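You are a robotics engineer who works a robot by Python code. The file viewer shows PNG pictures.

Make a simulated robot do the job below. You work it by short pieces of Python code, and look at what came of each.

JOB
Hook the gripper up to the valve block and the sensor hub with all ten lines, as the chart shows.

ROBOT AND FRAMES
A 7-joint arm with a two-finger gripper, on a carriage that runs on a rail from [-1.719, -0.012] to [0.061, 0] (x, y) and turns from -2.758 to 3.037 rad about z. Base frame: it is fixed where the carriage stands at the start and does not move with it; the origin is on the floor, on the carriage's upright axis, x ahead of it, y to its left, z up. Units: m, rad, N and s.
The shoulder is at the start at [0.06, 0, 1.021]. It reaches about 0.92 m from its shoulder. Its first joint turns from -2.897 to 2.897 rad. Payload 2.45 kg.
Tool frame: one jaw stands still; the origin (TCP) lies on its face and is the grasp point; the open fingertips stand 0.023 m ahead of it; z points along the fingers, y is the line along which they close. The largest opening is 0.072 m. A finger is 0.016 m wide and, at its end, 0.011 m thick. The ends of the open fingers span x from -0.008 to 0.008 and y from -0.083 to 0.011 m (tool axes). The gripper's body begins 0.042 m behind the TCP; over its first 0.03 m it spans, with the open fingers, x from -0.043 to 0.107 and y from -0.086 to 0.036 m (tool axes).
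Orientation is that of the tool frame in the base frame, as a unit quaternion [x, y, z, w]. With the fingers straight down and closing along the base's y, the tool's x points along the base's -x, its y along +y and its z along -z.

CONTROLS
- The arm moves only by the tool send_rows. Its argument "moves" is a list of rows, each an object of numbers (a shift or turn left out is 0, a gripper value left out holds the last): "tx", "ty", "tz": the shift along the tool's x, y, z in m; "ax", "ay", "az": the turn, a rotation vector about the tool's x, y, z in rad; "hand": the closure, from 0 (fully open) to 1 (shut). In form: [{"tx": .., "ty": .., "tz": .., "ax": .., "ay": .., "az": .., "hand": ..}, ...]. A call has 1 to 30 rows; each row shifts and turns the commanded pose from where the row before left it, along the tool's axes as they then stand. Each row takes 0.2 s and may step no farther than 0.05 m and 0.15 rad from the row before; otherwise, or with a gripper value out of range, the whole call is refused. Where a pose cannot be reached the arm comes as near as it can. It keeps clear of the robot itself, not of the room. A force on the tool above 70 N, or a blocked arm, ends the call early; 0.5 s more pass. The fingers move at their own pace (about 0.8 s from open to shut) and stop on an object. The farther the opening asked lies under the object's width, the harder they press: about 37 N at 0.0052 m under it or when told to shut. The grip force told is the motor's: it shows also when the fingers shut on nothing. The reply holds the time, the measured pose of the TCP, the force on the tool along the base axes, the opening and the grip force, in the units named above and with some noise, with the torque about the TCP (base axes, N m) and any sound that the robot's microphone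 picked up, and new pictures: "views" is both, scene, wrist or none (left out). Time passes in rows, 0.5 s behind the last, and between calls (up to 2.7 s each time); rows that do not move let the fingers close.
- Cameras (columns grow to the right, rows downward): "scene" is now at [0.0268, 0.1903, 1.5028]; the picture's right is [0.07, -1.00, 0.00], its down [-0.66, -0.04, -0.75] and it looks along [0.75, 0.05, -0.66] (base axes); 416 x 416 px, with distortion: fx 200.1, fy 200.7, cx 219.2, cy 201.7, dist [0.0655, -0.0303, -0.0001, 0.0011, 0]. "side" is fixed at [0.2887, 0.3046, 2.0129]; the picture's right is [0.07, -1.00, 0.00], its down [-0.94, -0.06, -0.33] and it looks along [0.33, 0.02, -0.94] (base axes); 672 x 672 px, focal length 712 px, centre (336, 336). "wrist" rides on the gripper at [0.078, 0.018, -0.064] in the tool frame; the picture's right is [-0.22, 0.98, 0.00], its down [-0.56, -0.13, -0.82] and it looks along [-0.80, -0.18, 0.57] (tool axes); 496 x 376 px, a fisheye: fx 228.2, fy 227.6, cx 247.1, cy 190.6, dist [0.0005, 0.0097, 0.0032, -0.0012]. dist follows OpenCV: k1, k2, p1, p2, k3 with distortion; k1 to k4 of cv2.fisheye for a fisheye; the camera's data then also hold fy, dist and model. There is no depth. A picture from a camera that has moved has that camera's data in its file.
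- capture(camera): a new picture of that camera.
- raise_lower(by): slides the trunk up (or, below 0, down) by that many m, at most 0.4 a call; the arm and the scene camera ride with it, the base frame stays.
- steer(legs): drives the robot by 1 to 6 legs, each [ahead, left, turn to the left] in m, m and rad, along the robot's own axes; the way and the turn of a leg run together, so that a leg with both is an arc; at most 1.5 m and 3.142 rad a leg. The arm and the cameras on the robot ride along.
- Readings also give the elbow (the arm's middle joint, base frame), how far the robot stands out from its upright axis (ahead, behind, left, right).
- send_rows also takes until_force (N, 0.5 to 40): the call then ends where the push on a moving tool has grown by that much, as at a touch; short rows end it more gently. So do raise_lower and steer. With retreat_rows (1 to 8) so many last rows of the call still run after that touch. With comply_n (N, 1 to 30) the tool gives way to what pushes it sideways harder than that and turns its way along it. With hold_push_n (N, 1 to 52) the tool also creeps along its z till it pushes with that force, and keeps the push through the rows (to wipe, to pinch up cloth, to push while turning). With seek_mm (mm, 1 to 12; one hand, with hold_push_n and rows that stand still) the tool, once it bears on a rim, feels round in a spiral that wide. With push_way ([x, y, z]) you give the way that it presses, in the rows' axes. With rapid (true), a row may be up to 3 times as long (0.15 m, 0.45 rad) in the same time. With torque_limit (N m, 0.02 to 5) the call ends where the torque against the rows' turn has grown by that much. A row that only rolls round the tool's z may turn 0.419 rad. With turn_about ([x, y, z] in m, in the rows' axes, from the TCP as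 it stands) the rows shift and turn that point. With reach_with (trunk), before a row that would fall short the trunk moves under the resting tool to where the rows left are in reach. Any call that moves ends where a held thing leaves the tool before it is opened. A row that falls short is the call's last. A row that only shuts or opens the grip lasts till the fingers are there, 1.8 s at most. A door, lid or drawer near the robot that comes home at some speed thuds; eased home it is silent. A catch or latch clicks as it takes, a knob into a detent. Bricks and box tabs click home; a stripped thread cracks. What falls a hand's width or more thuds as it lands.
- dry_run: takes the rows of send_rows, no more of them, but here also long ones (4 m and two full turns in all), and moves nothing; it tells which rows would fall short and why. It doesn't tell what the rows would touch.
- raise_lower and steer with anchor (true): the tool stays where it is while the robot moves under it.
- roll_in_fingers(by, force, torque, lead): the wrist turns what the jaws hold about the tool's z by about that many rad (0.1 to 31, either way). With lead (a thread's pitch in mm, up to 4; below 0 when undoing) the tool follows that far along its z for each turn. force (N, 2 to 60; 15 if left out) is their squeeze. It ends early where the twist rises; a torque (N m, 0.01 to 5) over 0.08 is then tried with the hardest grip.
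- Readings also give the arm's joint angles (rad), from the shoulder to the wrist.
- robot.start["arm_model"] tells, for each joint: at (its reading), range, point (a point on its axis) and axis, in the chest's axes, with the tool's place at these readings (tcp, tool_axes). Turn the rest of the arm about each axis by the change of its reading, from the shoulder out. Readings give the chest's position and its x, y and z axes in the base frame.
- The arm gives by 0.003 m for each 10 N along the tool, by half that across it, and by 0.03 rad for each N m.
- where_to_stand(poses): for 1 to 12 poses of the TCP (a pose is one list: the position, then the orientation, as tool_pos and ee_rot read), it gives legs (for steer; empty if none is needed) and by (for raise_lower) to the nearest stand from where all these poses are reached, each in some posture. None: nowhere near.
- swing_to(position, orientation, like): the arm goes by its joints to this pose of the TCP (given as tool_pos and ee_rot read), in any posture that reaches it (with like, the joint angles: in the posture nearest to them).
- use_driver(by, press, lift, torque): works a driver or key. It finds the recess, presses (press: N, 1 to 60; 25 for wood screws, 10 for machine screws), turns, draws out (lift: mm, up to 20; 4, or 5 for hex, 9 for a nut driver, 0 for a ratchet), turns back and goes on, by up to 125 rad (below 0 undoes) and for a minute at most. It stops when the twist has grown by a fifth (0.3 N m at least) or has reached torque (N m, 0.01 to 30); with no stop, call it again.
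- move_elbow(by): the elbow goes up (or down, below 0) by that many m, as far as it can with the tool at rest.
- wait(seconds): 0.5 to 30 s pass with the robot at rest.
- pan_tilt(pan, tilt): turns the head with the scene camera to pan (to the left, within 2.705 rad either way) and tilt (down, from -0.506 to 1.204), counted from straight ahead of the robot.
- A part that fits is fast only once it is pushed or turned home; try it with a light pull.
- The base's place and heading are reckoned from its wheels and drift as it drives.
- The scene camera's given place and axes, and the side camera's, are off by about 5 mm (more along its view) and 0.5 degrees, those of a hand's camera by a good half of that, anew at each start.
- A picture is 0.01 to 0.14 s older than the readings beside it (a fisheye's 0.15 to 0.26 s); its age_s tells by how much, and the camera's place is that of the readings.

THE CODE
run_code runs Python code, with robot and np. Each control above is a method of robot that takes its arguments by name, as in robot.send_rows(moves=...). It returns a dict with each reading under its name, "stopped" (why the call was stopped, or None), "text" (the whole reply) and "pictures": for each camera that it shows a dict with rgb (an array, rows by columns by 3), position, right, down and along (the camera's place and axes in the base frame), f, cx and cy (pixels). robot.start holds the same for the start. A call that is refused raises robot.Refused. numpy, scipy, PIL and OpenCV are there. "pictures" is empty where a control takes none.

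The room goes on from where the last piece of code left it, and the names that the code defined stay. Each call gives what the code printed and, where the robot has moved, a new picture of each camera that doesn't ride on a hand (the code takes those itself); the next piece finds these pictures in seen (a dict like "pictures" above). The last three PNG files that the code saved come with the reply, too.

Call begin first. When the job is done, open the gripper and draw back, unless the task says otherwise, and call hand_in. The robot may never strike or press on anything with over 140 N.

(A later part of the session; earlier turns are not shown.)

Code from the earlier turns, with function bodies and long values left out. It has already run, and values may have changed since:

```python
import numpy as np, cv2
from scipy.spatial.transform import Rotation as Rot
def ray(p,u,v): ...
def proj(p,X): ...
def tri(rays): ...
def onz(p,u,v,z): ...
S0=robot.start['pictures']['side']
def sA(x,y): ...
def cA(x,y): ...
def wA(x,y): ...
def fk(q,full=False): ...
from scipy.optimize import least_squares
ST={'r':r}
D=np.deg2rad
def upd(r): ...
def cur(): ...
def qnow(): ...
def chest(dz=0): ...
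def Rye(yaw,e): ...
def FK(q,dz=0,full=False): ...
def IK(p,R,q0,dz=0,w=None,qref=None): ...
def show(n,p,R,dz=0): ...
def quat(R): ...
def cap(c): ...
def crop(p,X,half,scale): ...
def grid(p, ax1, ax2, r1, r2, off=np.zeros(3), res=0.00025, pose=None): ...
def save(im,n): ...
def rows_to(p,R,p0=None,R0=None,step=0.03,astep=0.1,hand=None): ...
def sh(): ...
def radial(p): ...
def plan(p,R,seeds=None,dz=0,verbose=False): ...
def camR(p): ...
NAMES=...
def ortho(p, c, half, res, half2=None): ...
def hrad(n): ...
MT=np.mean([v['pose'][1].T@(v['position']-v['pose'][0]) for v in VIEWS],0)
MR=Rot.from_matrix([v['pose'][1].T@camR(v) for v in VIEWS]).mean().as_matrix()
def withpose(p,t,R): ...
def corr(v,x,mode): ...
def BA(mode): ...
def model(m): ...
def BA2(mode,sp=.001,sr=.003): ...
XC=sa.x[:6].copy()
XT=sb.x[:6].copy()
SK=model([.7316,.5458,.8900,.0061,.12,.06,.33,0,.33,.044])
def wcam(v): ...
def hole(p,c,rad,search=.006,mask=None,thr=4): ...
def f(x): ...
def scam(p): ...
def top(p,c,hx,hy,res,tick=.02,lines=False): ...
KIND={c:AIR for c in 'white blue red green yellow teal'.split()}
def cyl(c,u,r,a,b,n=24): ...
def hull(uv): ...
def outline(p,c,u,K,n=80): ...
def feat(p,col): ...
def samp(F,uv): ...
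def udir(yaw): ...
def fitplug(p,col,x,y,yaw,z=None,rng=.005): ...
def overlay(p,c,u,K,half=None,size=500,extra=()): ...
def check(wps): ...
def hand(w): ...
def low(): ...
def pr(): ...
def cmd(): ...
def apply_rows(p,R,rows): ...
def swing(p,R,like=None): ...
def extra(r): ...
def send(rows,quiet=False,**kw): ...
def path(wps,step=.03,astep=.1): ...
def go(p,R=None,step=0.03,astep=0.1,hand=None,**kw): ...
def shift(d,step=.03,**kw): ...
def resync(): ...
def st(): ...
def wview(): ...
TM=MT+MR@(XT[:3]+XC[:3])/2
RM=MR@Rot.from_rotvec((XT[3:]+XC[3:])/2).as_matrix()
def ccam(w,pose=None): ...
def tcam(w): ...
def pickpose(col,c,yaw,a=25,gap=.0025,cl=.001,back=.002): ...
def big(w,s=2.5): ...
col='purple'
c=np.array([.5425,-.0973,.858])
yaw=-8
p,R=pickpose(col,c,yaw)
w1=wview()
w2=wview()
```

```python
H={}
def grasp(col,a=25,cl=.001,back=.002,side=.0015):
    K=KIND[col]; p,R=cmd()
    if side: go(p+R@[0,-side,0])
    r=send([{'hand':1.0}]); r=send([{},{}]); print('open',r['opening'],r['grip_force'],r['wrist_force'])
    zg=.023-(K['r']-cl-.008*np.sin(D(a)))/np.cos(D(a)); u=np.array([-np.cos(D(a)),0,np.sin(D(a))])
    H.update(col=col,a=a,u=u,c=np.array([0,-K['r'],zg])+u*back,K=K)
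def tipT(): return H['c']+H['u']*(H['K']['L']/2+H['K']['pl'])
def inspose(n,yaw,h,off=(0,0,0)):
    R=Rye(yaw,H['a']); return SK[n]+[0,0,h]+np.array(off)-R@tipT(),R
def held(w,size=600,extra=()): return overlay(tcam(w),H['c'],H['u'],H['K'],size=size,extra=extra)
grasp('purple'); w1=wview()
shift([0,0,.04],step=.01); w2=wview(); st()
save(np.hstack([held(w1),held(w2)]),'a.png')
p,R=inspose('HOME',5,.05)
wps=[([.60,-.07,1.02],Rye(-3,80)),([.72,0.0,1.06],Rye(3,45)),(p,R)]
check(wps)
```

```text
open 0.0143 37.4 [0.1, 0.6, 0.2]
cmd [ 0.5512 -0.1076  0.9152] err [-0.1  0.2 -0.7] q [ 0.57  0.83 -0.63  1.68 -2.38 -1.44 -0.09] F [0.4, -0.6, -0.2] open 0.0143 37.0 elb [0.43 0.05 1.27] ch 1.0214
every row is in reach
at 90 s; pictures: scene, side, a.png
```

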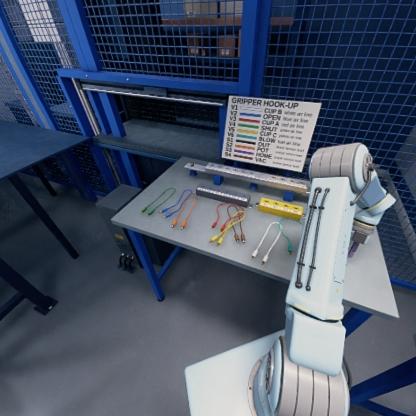

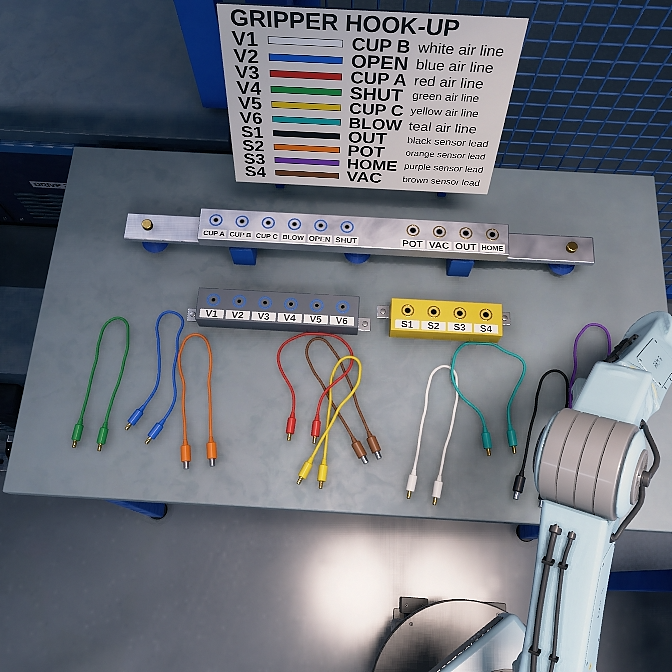

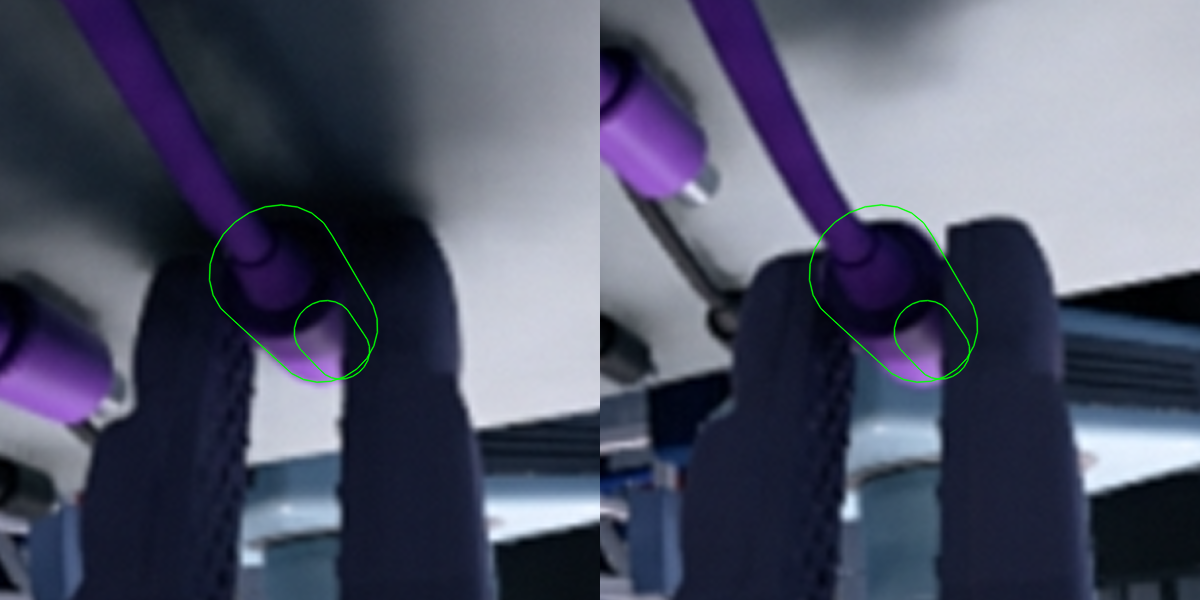

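```python
H['c'][1]=-.0072
send(path(wps[:1],.02,.07)); st(); w1=wview()
send(path(wps[1:2],.02,.07)); st(); w2=wview()
send(path(wps[2:],.02,.07)); st(); w3=wview()
save(np.hstack([big(w,1.3) for w in (w1,w2,w3)]),'a.png')
robot.pan_tilt(pan=-0.6,tilt=0.6)
```

```text
cmd [ 0.6  -0.07  1.02] err [-0.2 -2.4  0.3] q [ 0.42  0.5  -0.68  1.83 -2.39 -0.92 -0.36] F [-0.8, 0.9, -1.0] open 0.0143 37.0 elb [0.33 0.07 1.36] ch 1.0214
cmd [0.72 0.   1.06] err [-1.1 -2.8 -0. ] q [ 0.66  0.47 -0.17  1.8  -1.98 -0.23 -1.11] F [-0.9, 0.2, -0.9] open 0.0143 37.1 elb [0.32 0.04 1.37] ch 1.0211
cmd [0.838  0.0751 1.035 ] err [ 2.  -2.1 -0.5] q [ 1.1   0.87  0.76  1.55 -2.59  0.5  -1.26] F [-0.4, -0.2, 0.1] open 0.0143 37.3 elb [ 0.42 -0.07  1.26] ch 1.0211
at 100 s; pictures: scene, side, a.png
```

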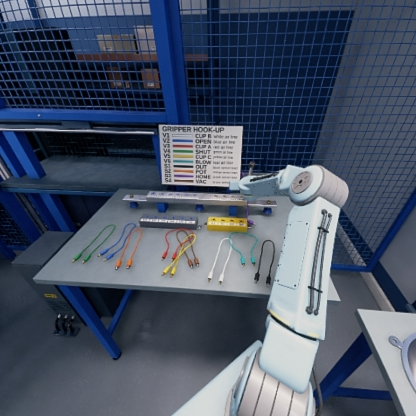

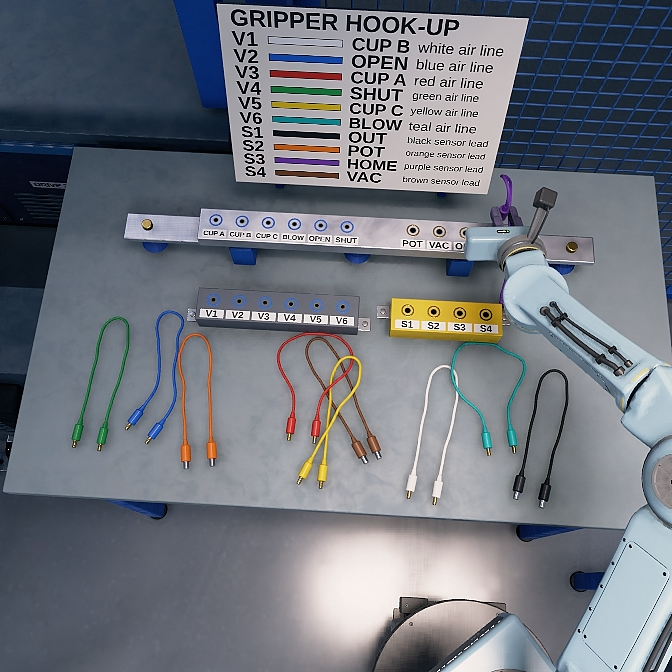

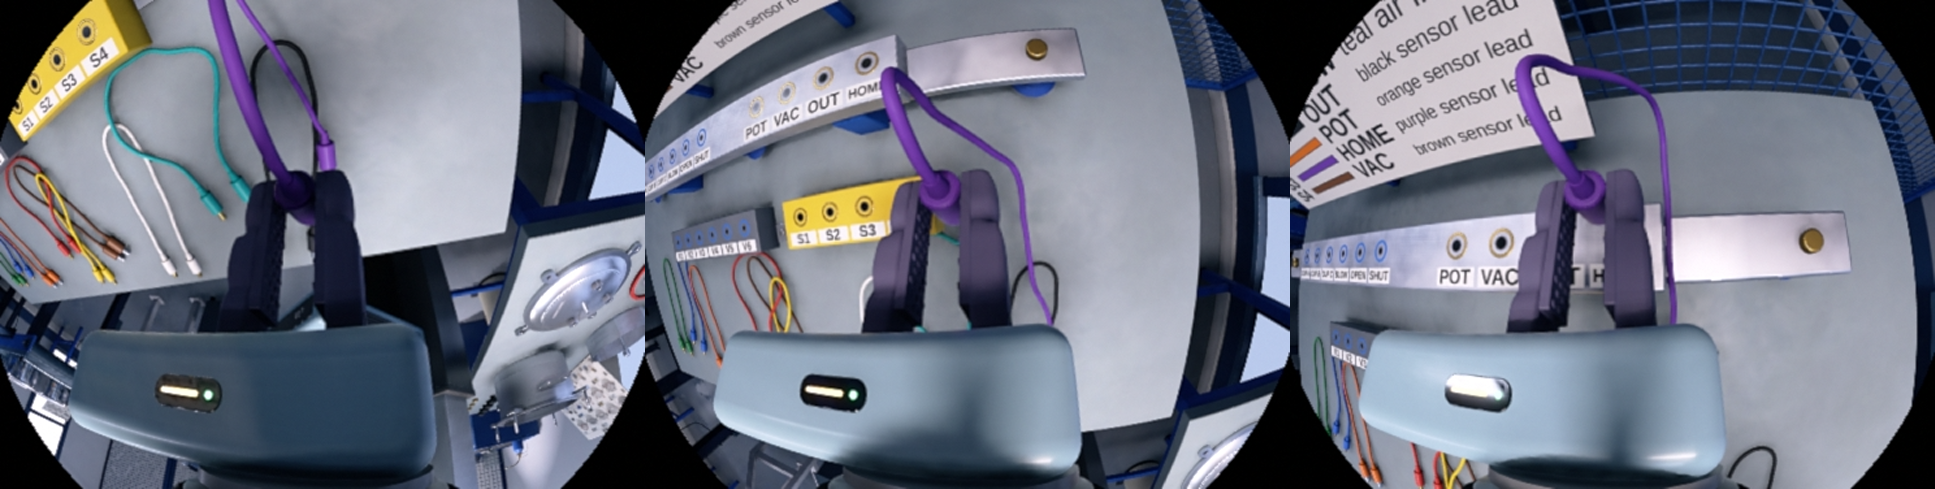

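```python
gm2=np.zeros((376,496),np.uint8)
for poly in ([(50,250),(335,246),(338,376),(50,376)],[(186,127),(278,127),(286,255),(160,255)]):
    cv2.fillPoly(gm2,[np.array(poly,np.int32)],1)
FULL=set()
def prior(w):
    a=corr(w,XC,'cam'); Ra=camR(a)@RM.T; ta=a['position']-Ra@TM
    tb,Rb=w['pose']
    return (ta+tb)/2,Rot.from_matrix([Ra,Rb]).mean().as_matrix()
def locate(w,verbose=True,mask=None,maxd=.25):
    t0,R0=prior(w); cam=ccam(w,(t0,R0)); obs=[]
    for n in NAMES:
        if n in FULL or np.linalg.norm(SK[n]-cam['position'])>maxd: continue
        u=hole(cam,SK[n],hrad(n),search=.005,mask=gm2 if mask is None else mask,thr=6)
        if u is not None: obs.append((n,u))
    def pose(x): return t0+x[:3],Rot.from_rotvec(x[3:]).as_matrix()@R0
    for it in range(3):
        def f(x):
            e=(proj(ccam(w,pose(x)),np.array([SK[n] for n,u in obs]))-np.array([u for n,u in obs])).ravel()/.12 if obs else []
            return np.r_[e,x[:3]/.0009,x[3:]/.003]
        s=least_squares(f,np.zeros(6),x_scale=.001,loss='soft_l1',f_scale=1.5)
        e=np.linalg.norm(s.fun[:-6].reshape(-1,2),axis=1)*.12
        if len(e) and e.max()>.5: obs=[o for o,k in zip(obs,e) if k<e.max()]
        else: break
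    t,R=pose(s.x)
    if verbose: print('locate',[n for n,u in obs],e.round(2),'true-cmd',((t-w['cmd'][0])*1e3).round(1),(Rot.from_matrix(R@w['cmd'][1].T).as_rotvec()*1e3).round(1))
    return t,R
def ring(c,r,n=40):
    a=np.linspace(0,2*np.pi,n,endpoint=False); return c+r*np.stack([np.cos(a),np.sin(a),0*a],1)
def sockview(w,pose,n,size=700):
    t,R=pose; return held(w,size,extra=[(ring(SK[n],r_)-t)@R for r_ in (hrad(n),.0105)])
P3=locate(w3); ST['cmd']=P3
go(*inspose('HOME',5,.012),step=.01); w4=wview(); P4=locate(w4); st()
print('tip-socket',(P4[0]+P4[1]@tipT()-SK['HOME'])*1e3)
save(np.hstack([sockview(w3,P3,'HOME'),sockview(w4,P4,'HOME')]),'a.png'); save(big(w4),'b.png')
```

```text
locate ['POT', 'VAC'] [0.02 0.02] true-cmd [ 0.1 -0.9 -0.6] [-0.2 -3.7  0.5]
locate ['POT', 'VAC'] [0.02 0.03] true-cmd [-1.4  0.6  1.9] [-0.2  2.8  0. ]
cmd [0.8379 0.0759 0.997 ] err [-1.3 -0.3  2.5] q [ 1.11  0.94  0.78  1.57 -2.7   0.56 -1.23] F [0.7, -0.3, -1.0] open 0.0143 37.4 elb [ 0.43 -0.08  1.24] ch 1.0211
tip-socket [-1.5468  0.6128 13.8693]
at 103 s; pictures: scene, side, a.png, b.png
```

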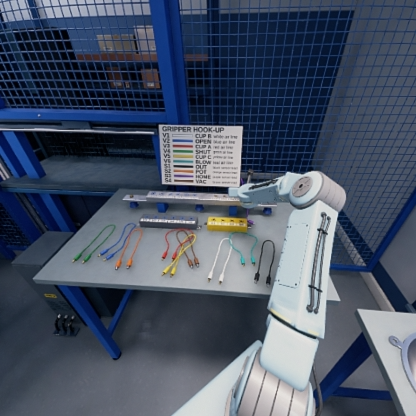

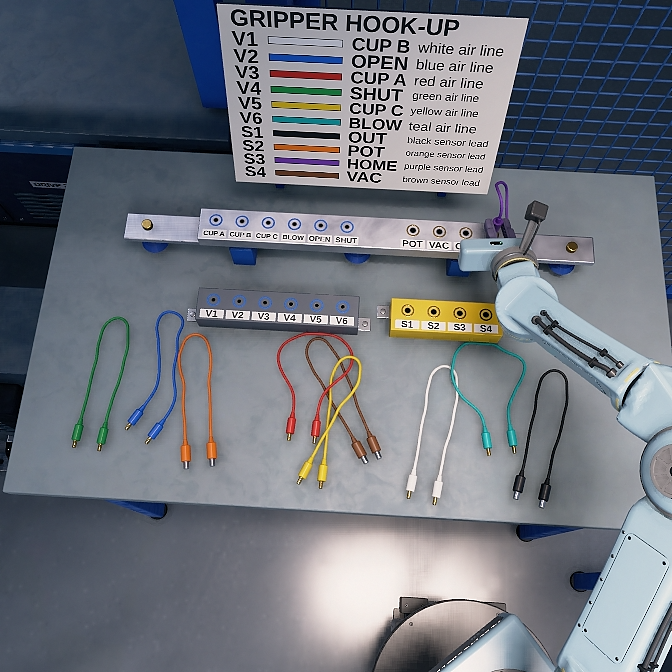

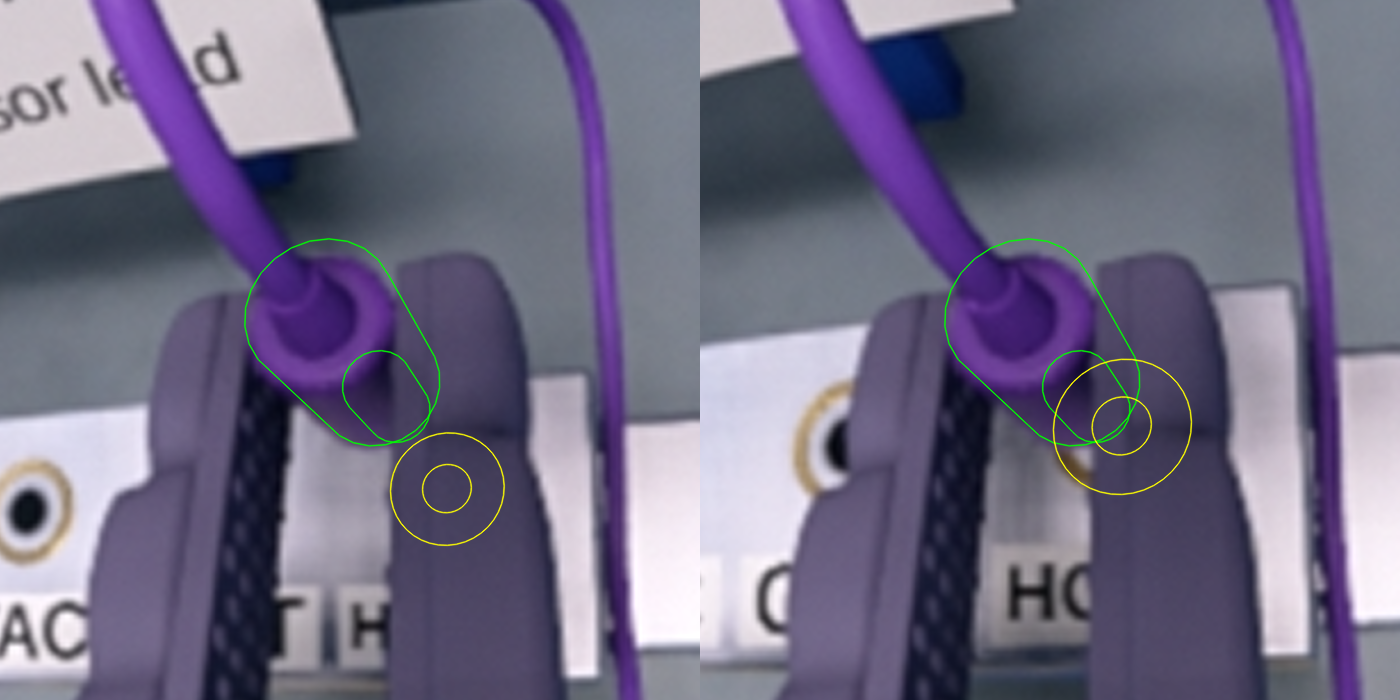

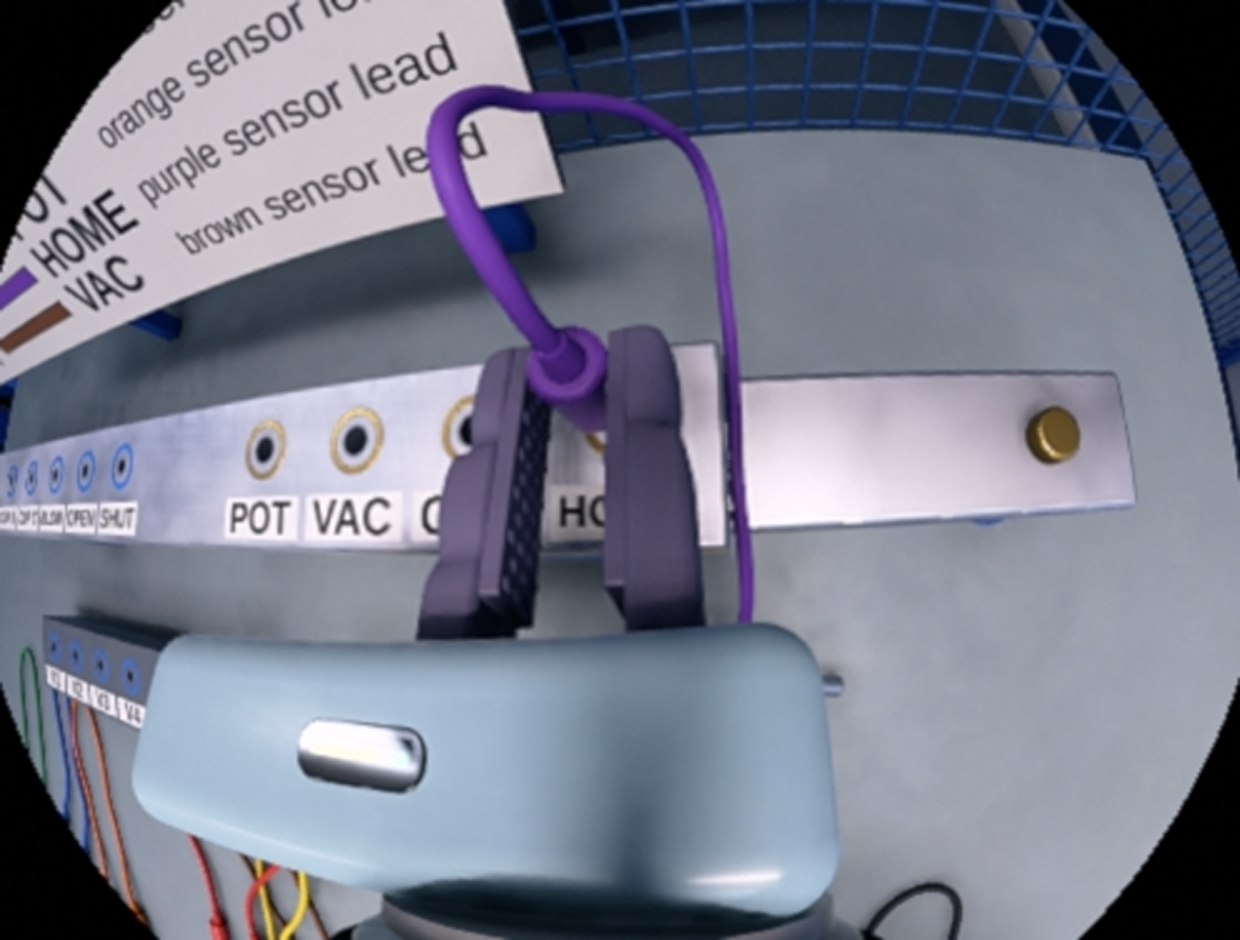

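```python
P4=locate(w4,maxd=.4); P3b=locate(w3,maxd=.4)
ST['cmd']=P4
go(*inspose('HOME',5,.006),step=.005); w5=wview(); P5=locate(w5,maxd=.4)
def tiperr(n,pose=None):
    t,R=cur() if pose is None else pose; return ((t+R@tipT()-SK[n])*1e3).round(1)
print(tiperr('HOME',P5))
r=go(*inspose('HOME',5,-.013),step=.001,until_force=5); st(); print(tiperr('HOME'),r['moment'])
w6=wview(); P6=locate(w6,maxd=.4); print(tiperr('HOME',P6))
save(np.hstack([sockview(w5,P5,'HOME'),sockview(w6,P6,'HOME')]),'a.png')
```

```text
locate ['BLOW', 'OPEN', 'SHUT', 'POT', 'VAC'] [0.08 0.04 0.05 0.03 0.02] true-cmd [-1.5  0.6  2. ] [-0.7  2.8 -0.2]
locate ['OPEN', 'SHUT', 'POT', 'VAC'] [0.02 0.02 0.01 0.01] true-cmd [ 0.1 -1.  -0.5] [ 0.5 -3.7  0.5]
locate ['BLOW', 'OPEN', 'SHUT', 'POT', 'VAC'] [0.04 0.03 0.04 0.08 0.04] true-cmd [ 0.2  0.6 -0.8] [ 1.4 -4.6  0.7]
[0.3 0.7 5.3]
  > stopped in row 7: the force on the tool changed by as much as was asked; the commanded pose now lies on the row's line, as far along as the tool got
cmd [0.8379 0.0759 0.984 ] err [ 1.9 -0.6  0. ] q [ 1.11  0.97  0.79  1.57 -2.76  0.59 -1.21] F [0.1, -1.4, 0.3] open 0.0143 36.9 elb [ 0.43 -0.08  1.23] ch 1.0211
[ 2.1 -0.6 -0.9] [-0.05, 0.0, -0.02]
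locate ['BLOW', 'OPEN', 'SHUT', 'POT', 'VAC'] [0.06 0.07 0.03 0.12 0.07] true-cmd [ 0.8 -0.5  0.7] [-0.7 -4.3  0.6]
[ 0.9 -0.5 -0.2]
at 107 s; pictures: scene, side, a.png
```

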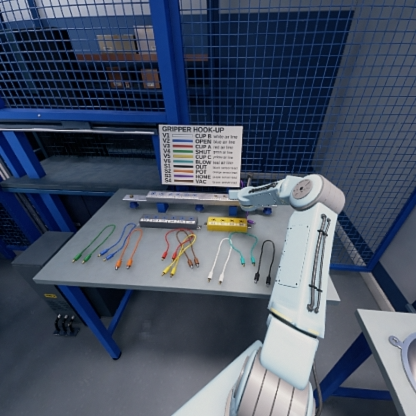

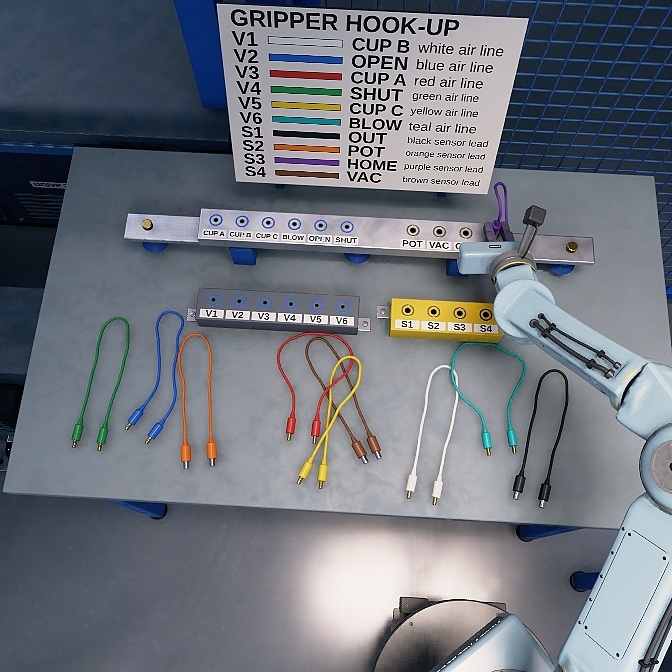

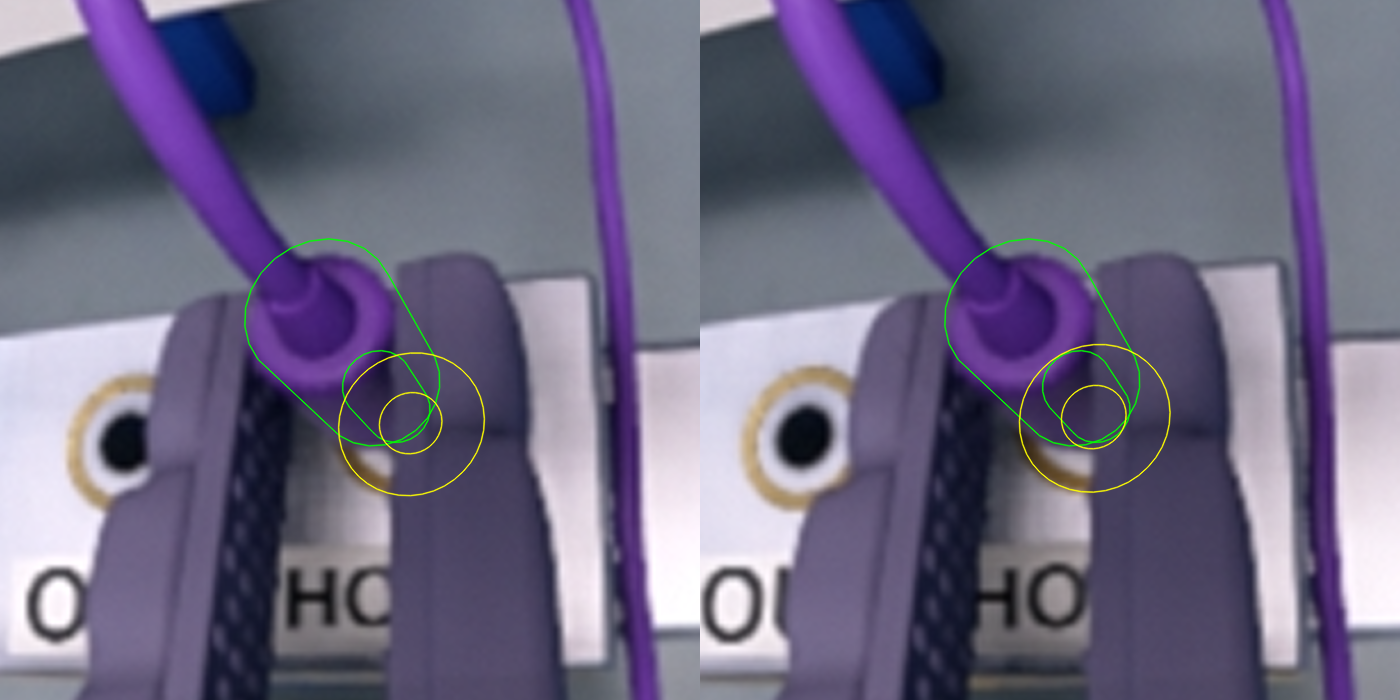

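```python
r=send([{}]*10,hold_push_n=15,seek_mm=3,push_way=[float(a) for a in H['u']]); st(); print(tiperr('HOME'),r['moment'],r.get('mean force'))
w6=wview(); P6=locate(w6,maxd=.4); print(tiperr('HOME',P6),ST['r']['wrist_force'])
save(sockview(w6,P6,'HOME'),'a.png')
```

```text
> the tool went since the first touch: [-0.0011, -0.0007, -0.007] | heard: snap | stopped in row 10: it sank and bears again, or is held from two sides; the commanded pose is now the measured one
cmd [0.8384 0.0749 0.9719] err [0. 0. 0.] q [ 1.16  1.04  0.88  1.6  -2.88  0.68 -1.22] F [-2.0, -1.8, 3.1] open 0.0143 36.7 elb [ 0.44 -0.1   1.21] ch 1.0209
[  2.2  -0.2 -12.1] [-0.04, 0.01, -0.02] [-0.41, -1.81, 6.83]
locate ['BLOW', 'OPEN', 'SHUT', 'POT', 'VAC'] [0.05 0.07 0.1  0.28 0.17] true-cmd [-0.6 -0.1  1.5] [-2.   4.7  3. ]
[  1.4  -0.3 -10.7] [-1.8, -1.7, 2.1]
at 111 s; pictures: scene, side, a.png
```

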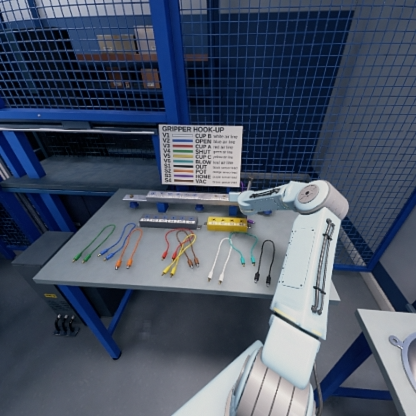

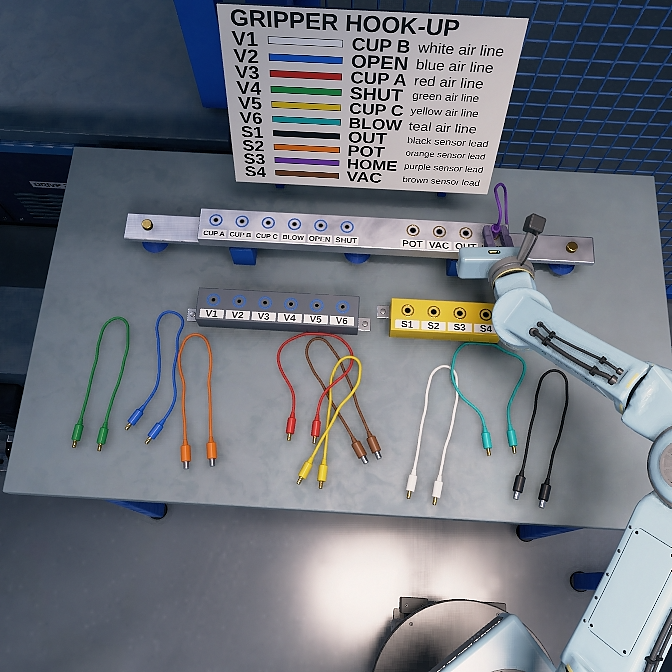

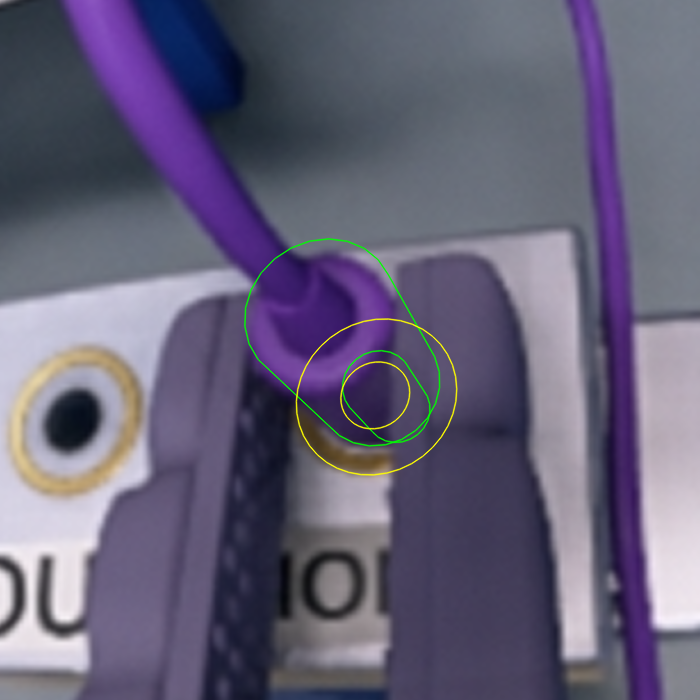

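```python
def mf():
    r=upd(robot.wait(seconds=.8)); return np.array(r.get('mean force',r['wrist_force']))
print(mf())
for i in range(3):
    shift([0,0,.001]); F=mf(); print(F,tiperr('HOME'))
    if F[2]<-3.5: break
shift([0,0,-.001*(i+1)]); print(mf())
```

```text
[-1.88 -1.34  2.83]
[ 0.11 -0.28  0.22] [  2.2  -0.3 -12. ]
[-2.32 -0.45 -2.94] [  2.1  -0.3 -12.1]
[-1.33 -0.24 -6.28] [  2.   -0.2 -12. ]
[-0.51 -0.3   1.56]
at 117 s; pictures: scene, side
```

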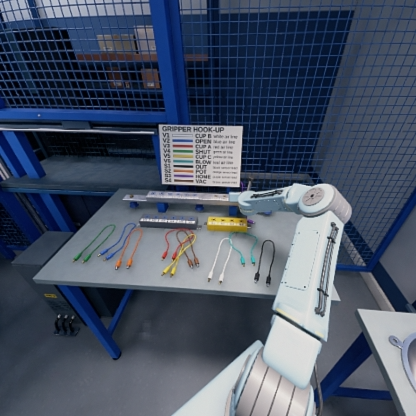

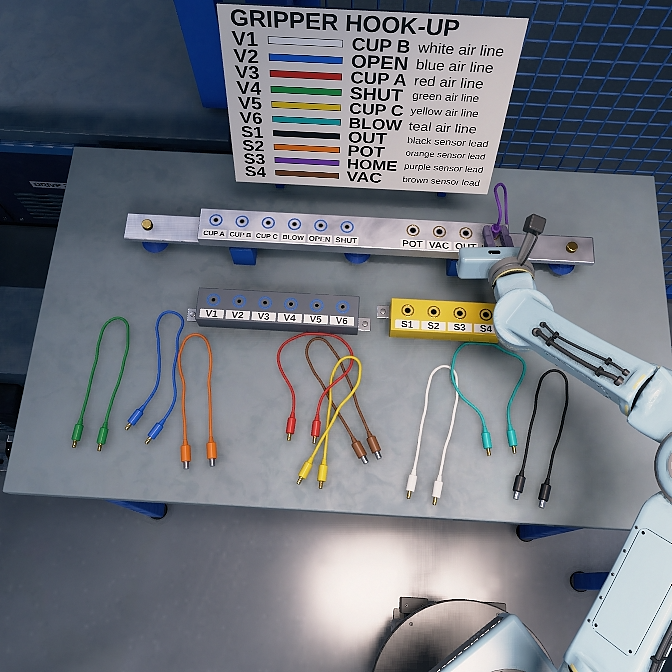

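```python
def release(back=.045,up=.03):
    w=2*H['K']['r']+.007
    send([{'hand':hand(w)}]); p,R=cmd(); p1=p+R@[0,.003,0]; p2=p1+R@[0,0,-.022]+[0,0,.002]
    r=send(path([(p1,R),(p2,R),(p1+R@[0,0,-back]+[0,0,up],R)],step=.008),until_force=8)
    return r
release(); FULL.add('HOME'); st(); w=wview()
save(big(w,2),'a.png')
go([.70,.16,1.12],Rye(20,45)); st(); w=wview(); save(big(w,2),'b.png')
s=scam(cap('side')); save(top(s,[.76,.05,.858],.14,.18,.0003),'c.png')
```

```text
cmd [0.7971 0.0682 1.0188] err [-0.8 -0.9  0.1] q [ 1.3   0.97  1.04  1.75 -2.8   0.76 -1.36] F [0.2, 0.1, -0.2] open 0.0234 0.1 elb [ 0.41 -0.13  1.24] ch 1.0229
cmd [0.7  0.16 1.12] err [ 0.6 -0.7  0.3] q [ 1.27  0.6   1.1   1.74 -1.27  0.55 -2.54] F [0.9, -0.2, -1.1] open 0.0234 0.1 elb [ 0.33 -0.06  1.34] ch 1.0225
at 124 s; pictures: scene, side, a.png, b.png, c.png
```

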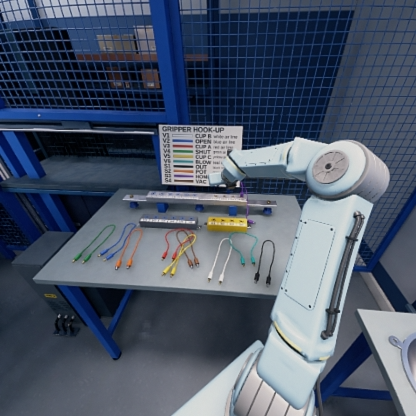

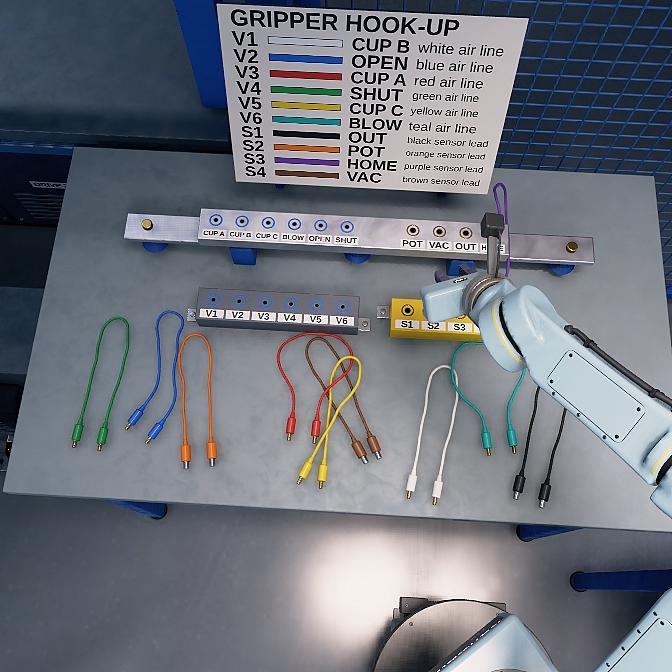

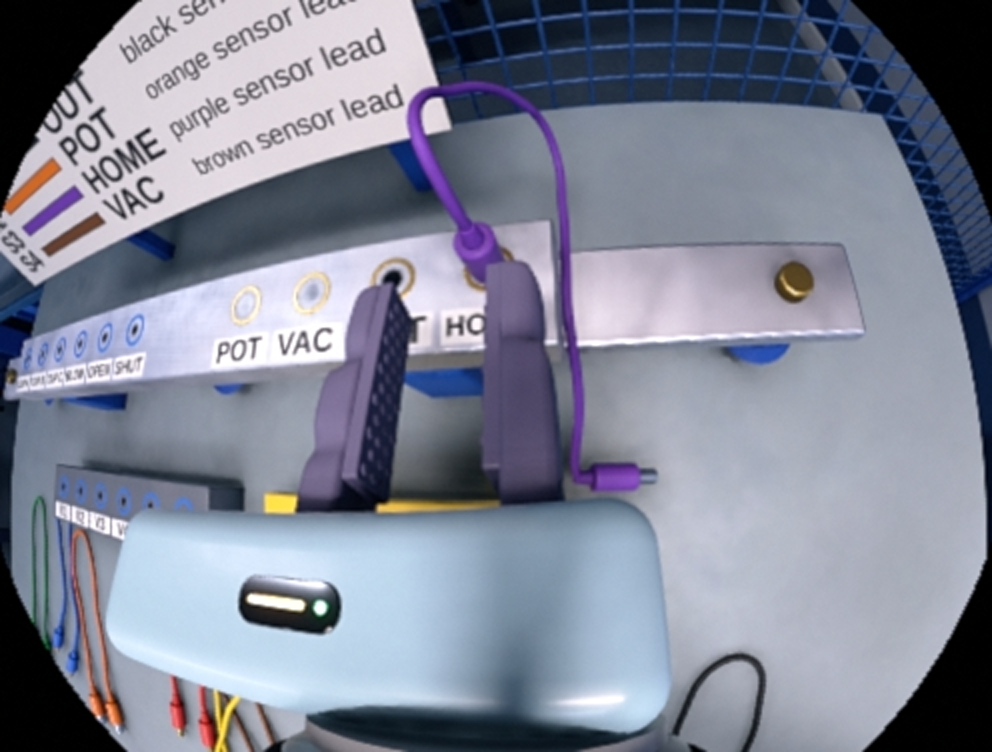

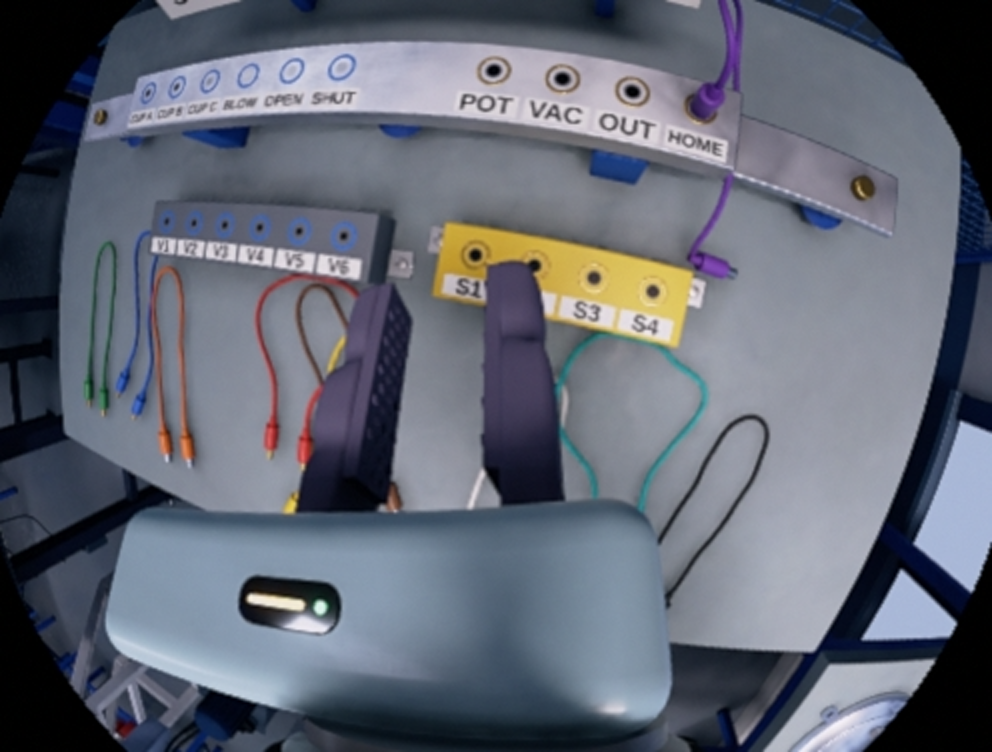

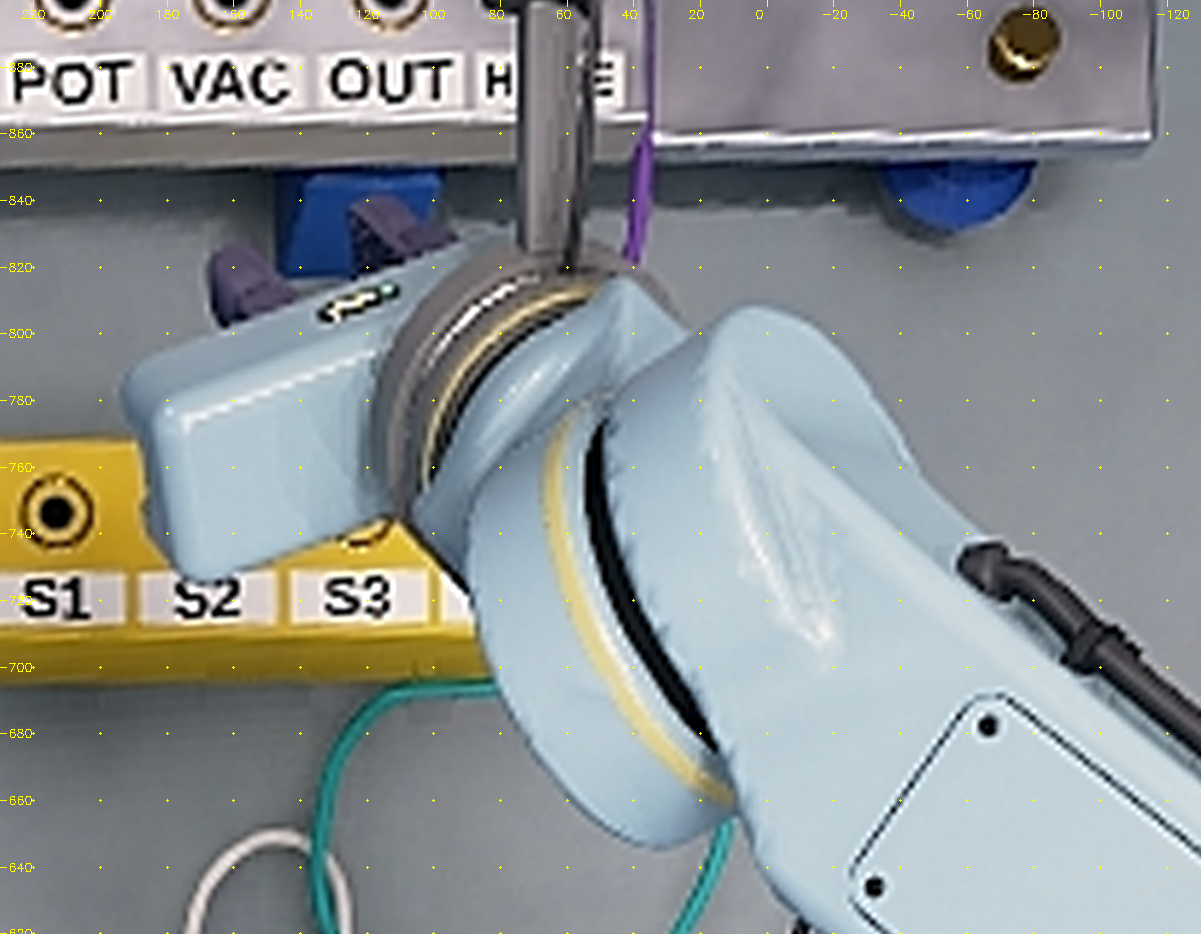

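```python
wa=w; Pa=locate(wa,maxd=.4)
go([.73,.075,1.03],Rye(20,40)); wb=wview(); Pb=locate(wb,maxd=.4); st()
ims=[]
for w_,P_ in ((wa,Pa),(wb,Pb)):
    cam=ccam(w_,P_); ims.append(top(cam,[.76,.04,.858],.07,.07,.0002,.01))
    print(fitplug(cam,'purple',.755,.025,90,rng=.014))
save(np.hstack(ims),'a.png'); save(big(wb,2),'b.png')
```

```text
locate ['V6', 'S3', 'S4', 'SHUT', 'POT', 'VAC', 'OUT'] [0.07 0.07 0.07 0.04 0.03 0.01 0.04] true-cmd [-0.8 -1.2  1.5] [-3.5  0.9  1.4]
locate ['V5', 'V6', 'S1', 'OPEN', 'SHUT', 'POT', 'VAC', 'OUT'] [0.08 0.01 0.05 0.08 0.06 0.22 0.04 0.07] true-cmd [-1.1  0.8  2.9] [-5.6  3.2  0.9]
cmd [0.73  0.075 1.03 ] err [-0.6  1.2  1.7] q [ 1.29  0.69  0.85  1.82 -1.79  0.19 -1.96] F [0.1, 0.0, -0.6] open 0.0234 0.0 elb [ 0.35 -0.09  1.32] ch 1.0225
(array([0.769 , 0.0344, 0.858 ]), np.float64(88.366832957033), np.float64(0.1539183247933312))
(array([0.7689, 0.0342, 0.858 ]), np.float64(87.55942424684113), np.float64(0.1648720537635601))
at 125 s; pictures: scene, side, a.png, b.png
```

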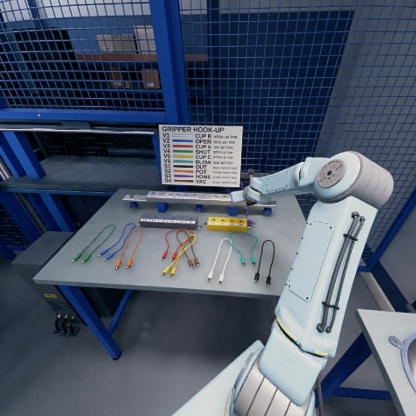

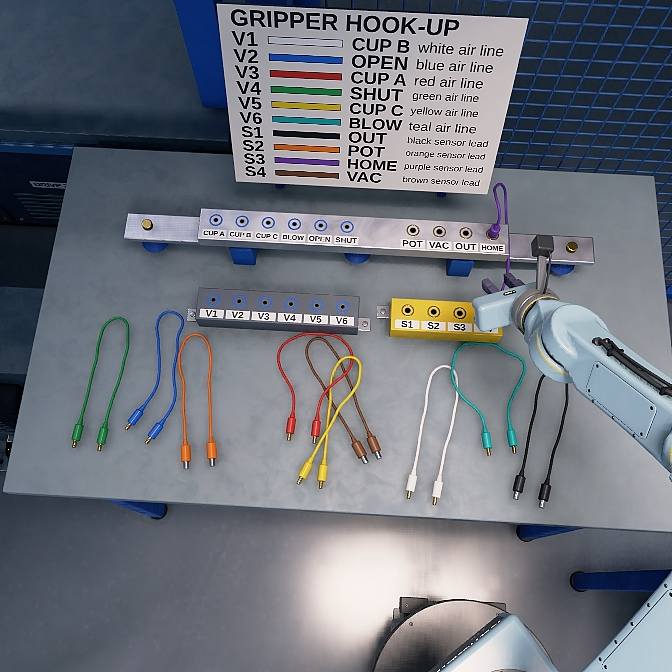

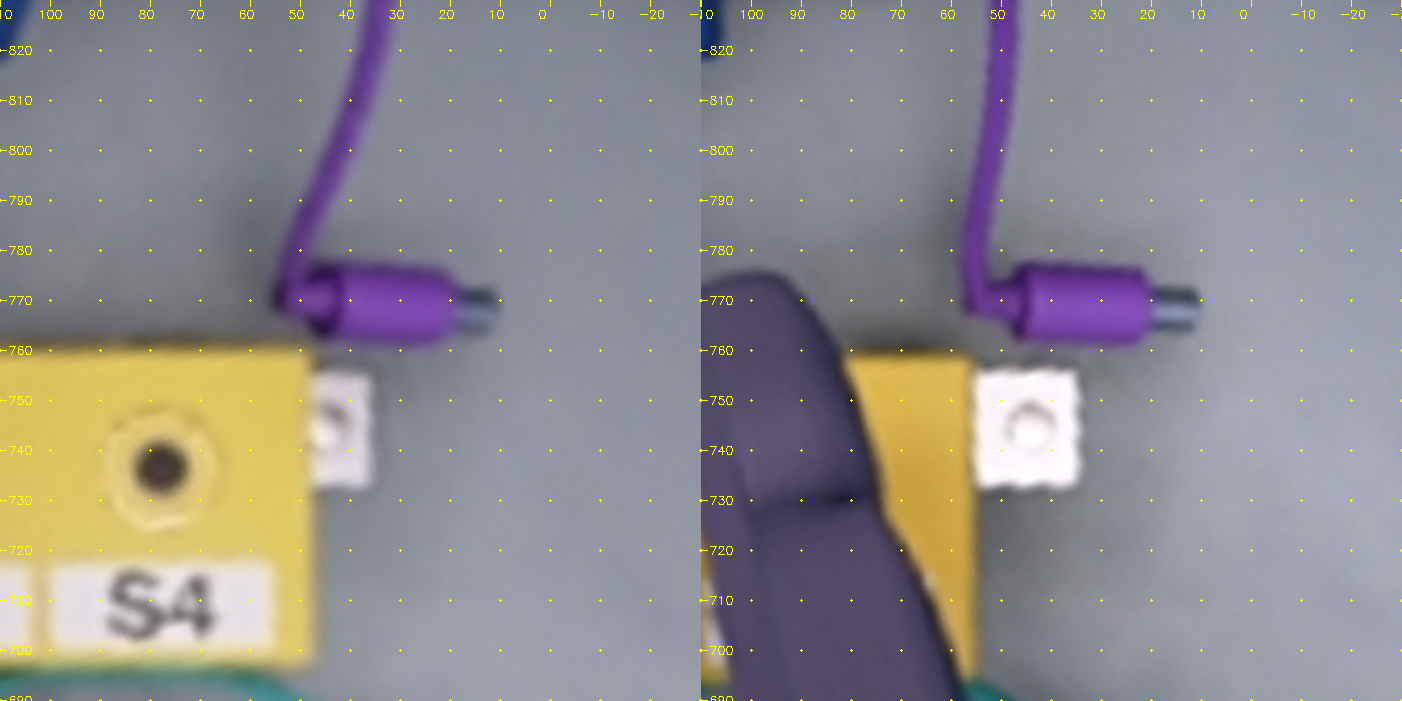

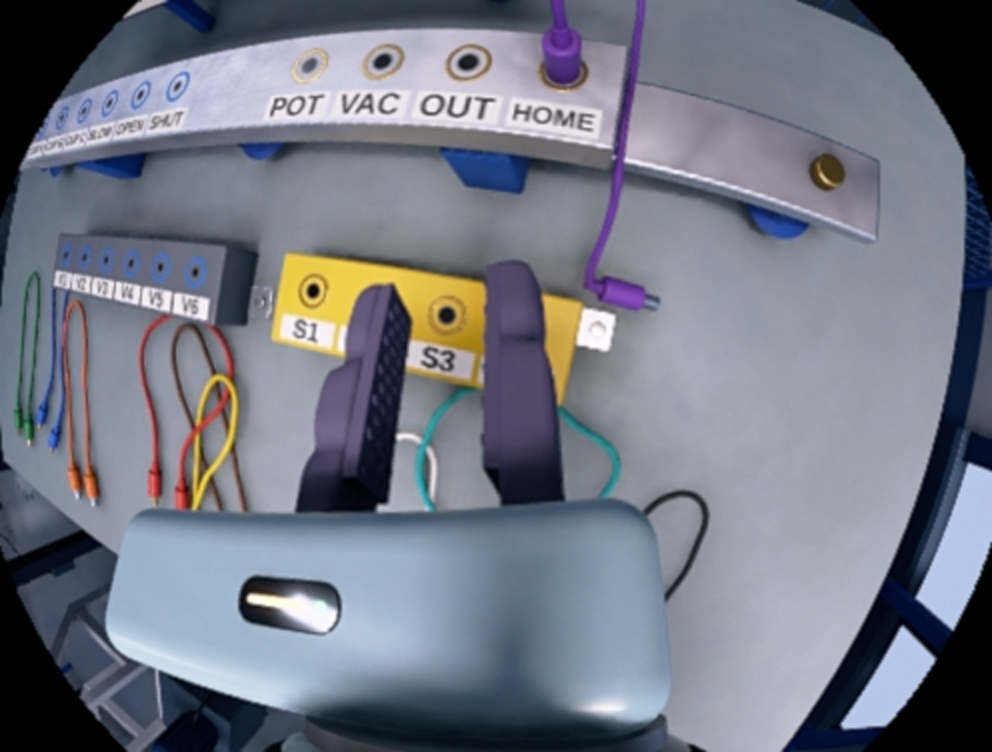

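```python
save(np.vstack([top(scam(S0),[.85,.3,.95],.05,.45,.0005),top(scam(S0),[.85,.3,.925],.05,.45,.0005),top(scam(S0),[.73,.3,.89],.05,.45,.0005)]),'a.png')
save(np.hstack([top(ccam(wb,Pb),[.85,.03,z],.05,.06,.0002,.01) for z in (.95,.925,.92)]),'b.png')
```

```text
at 125 s; pictures: a.png, b.png
```

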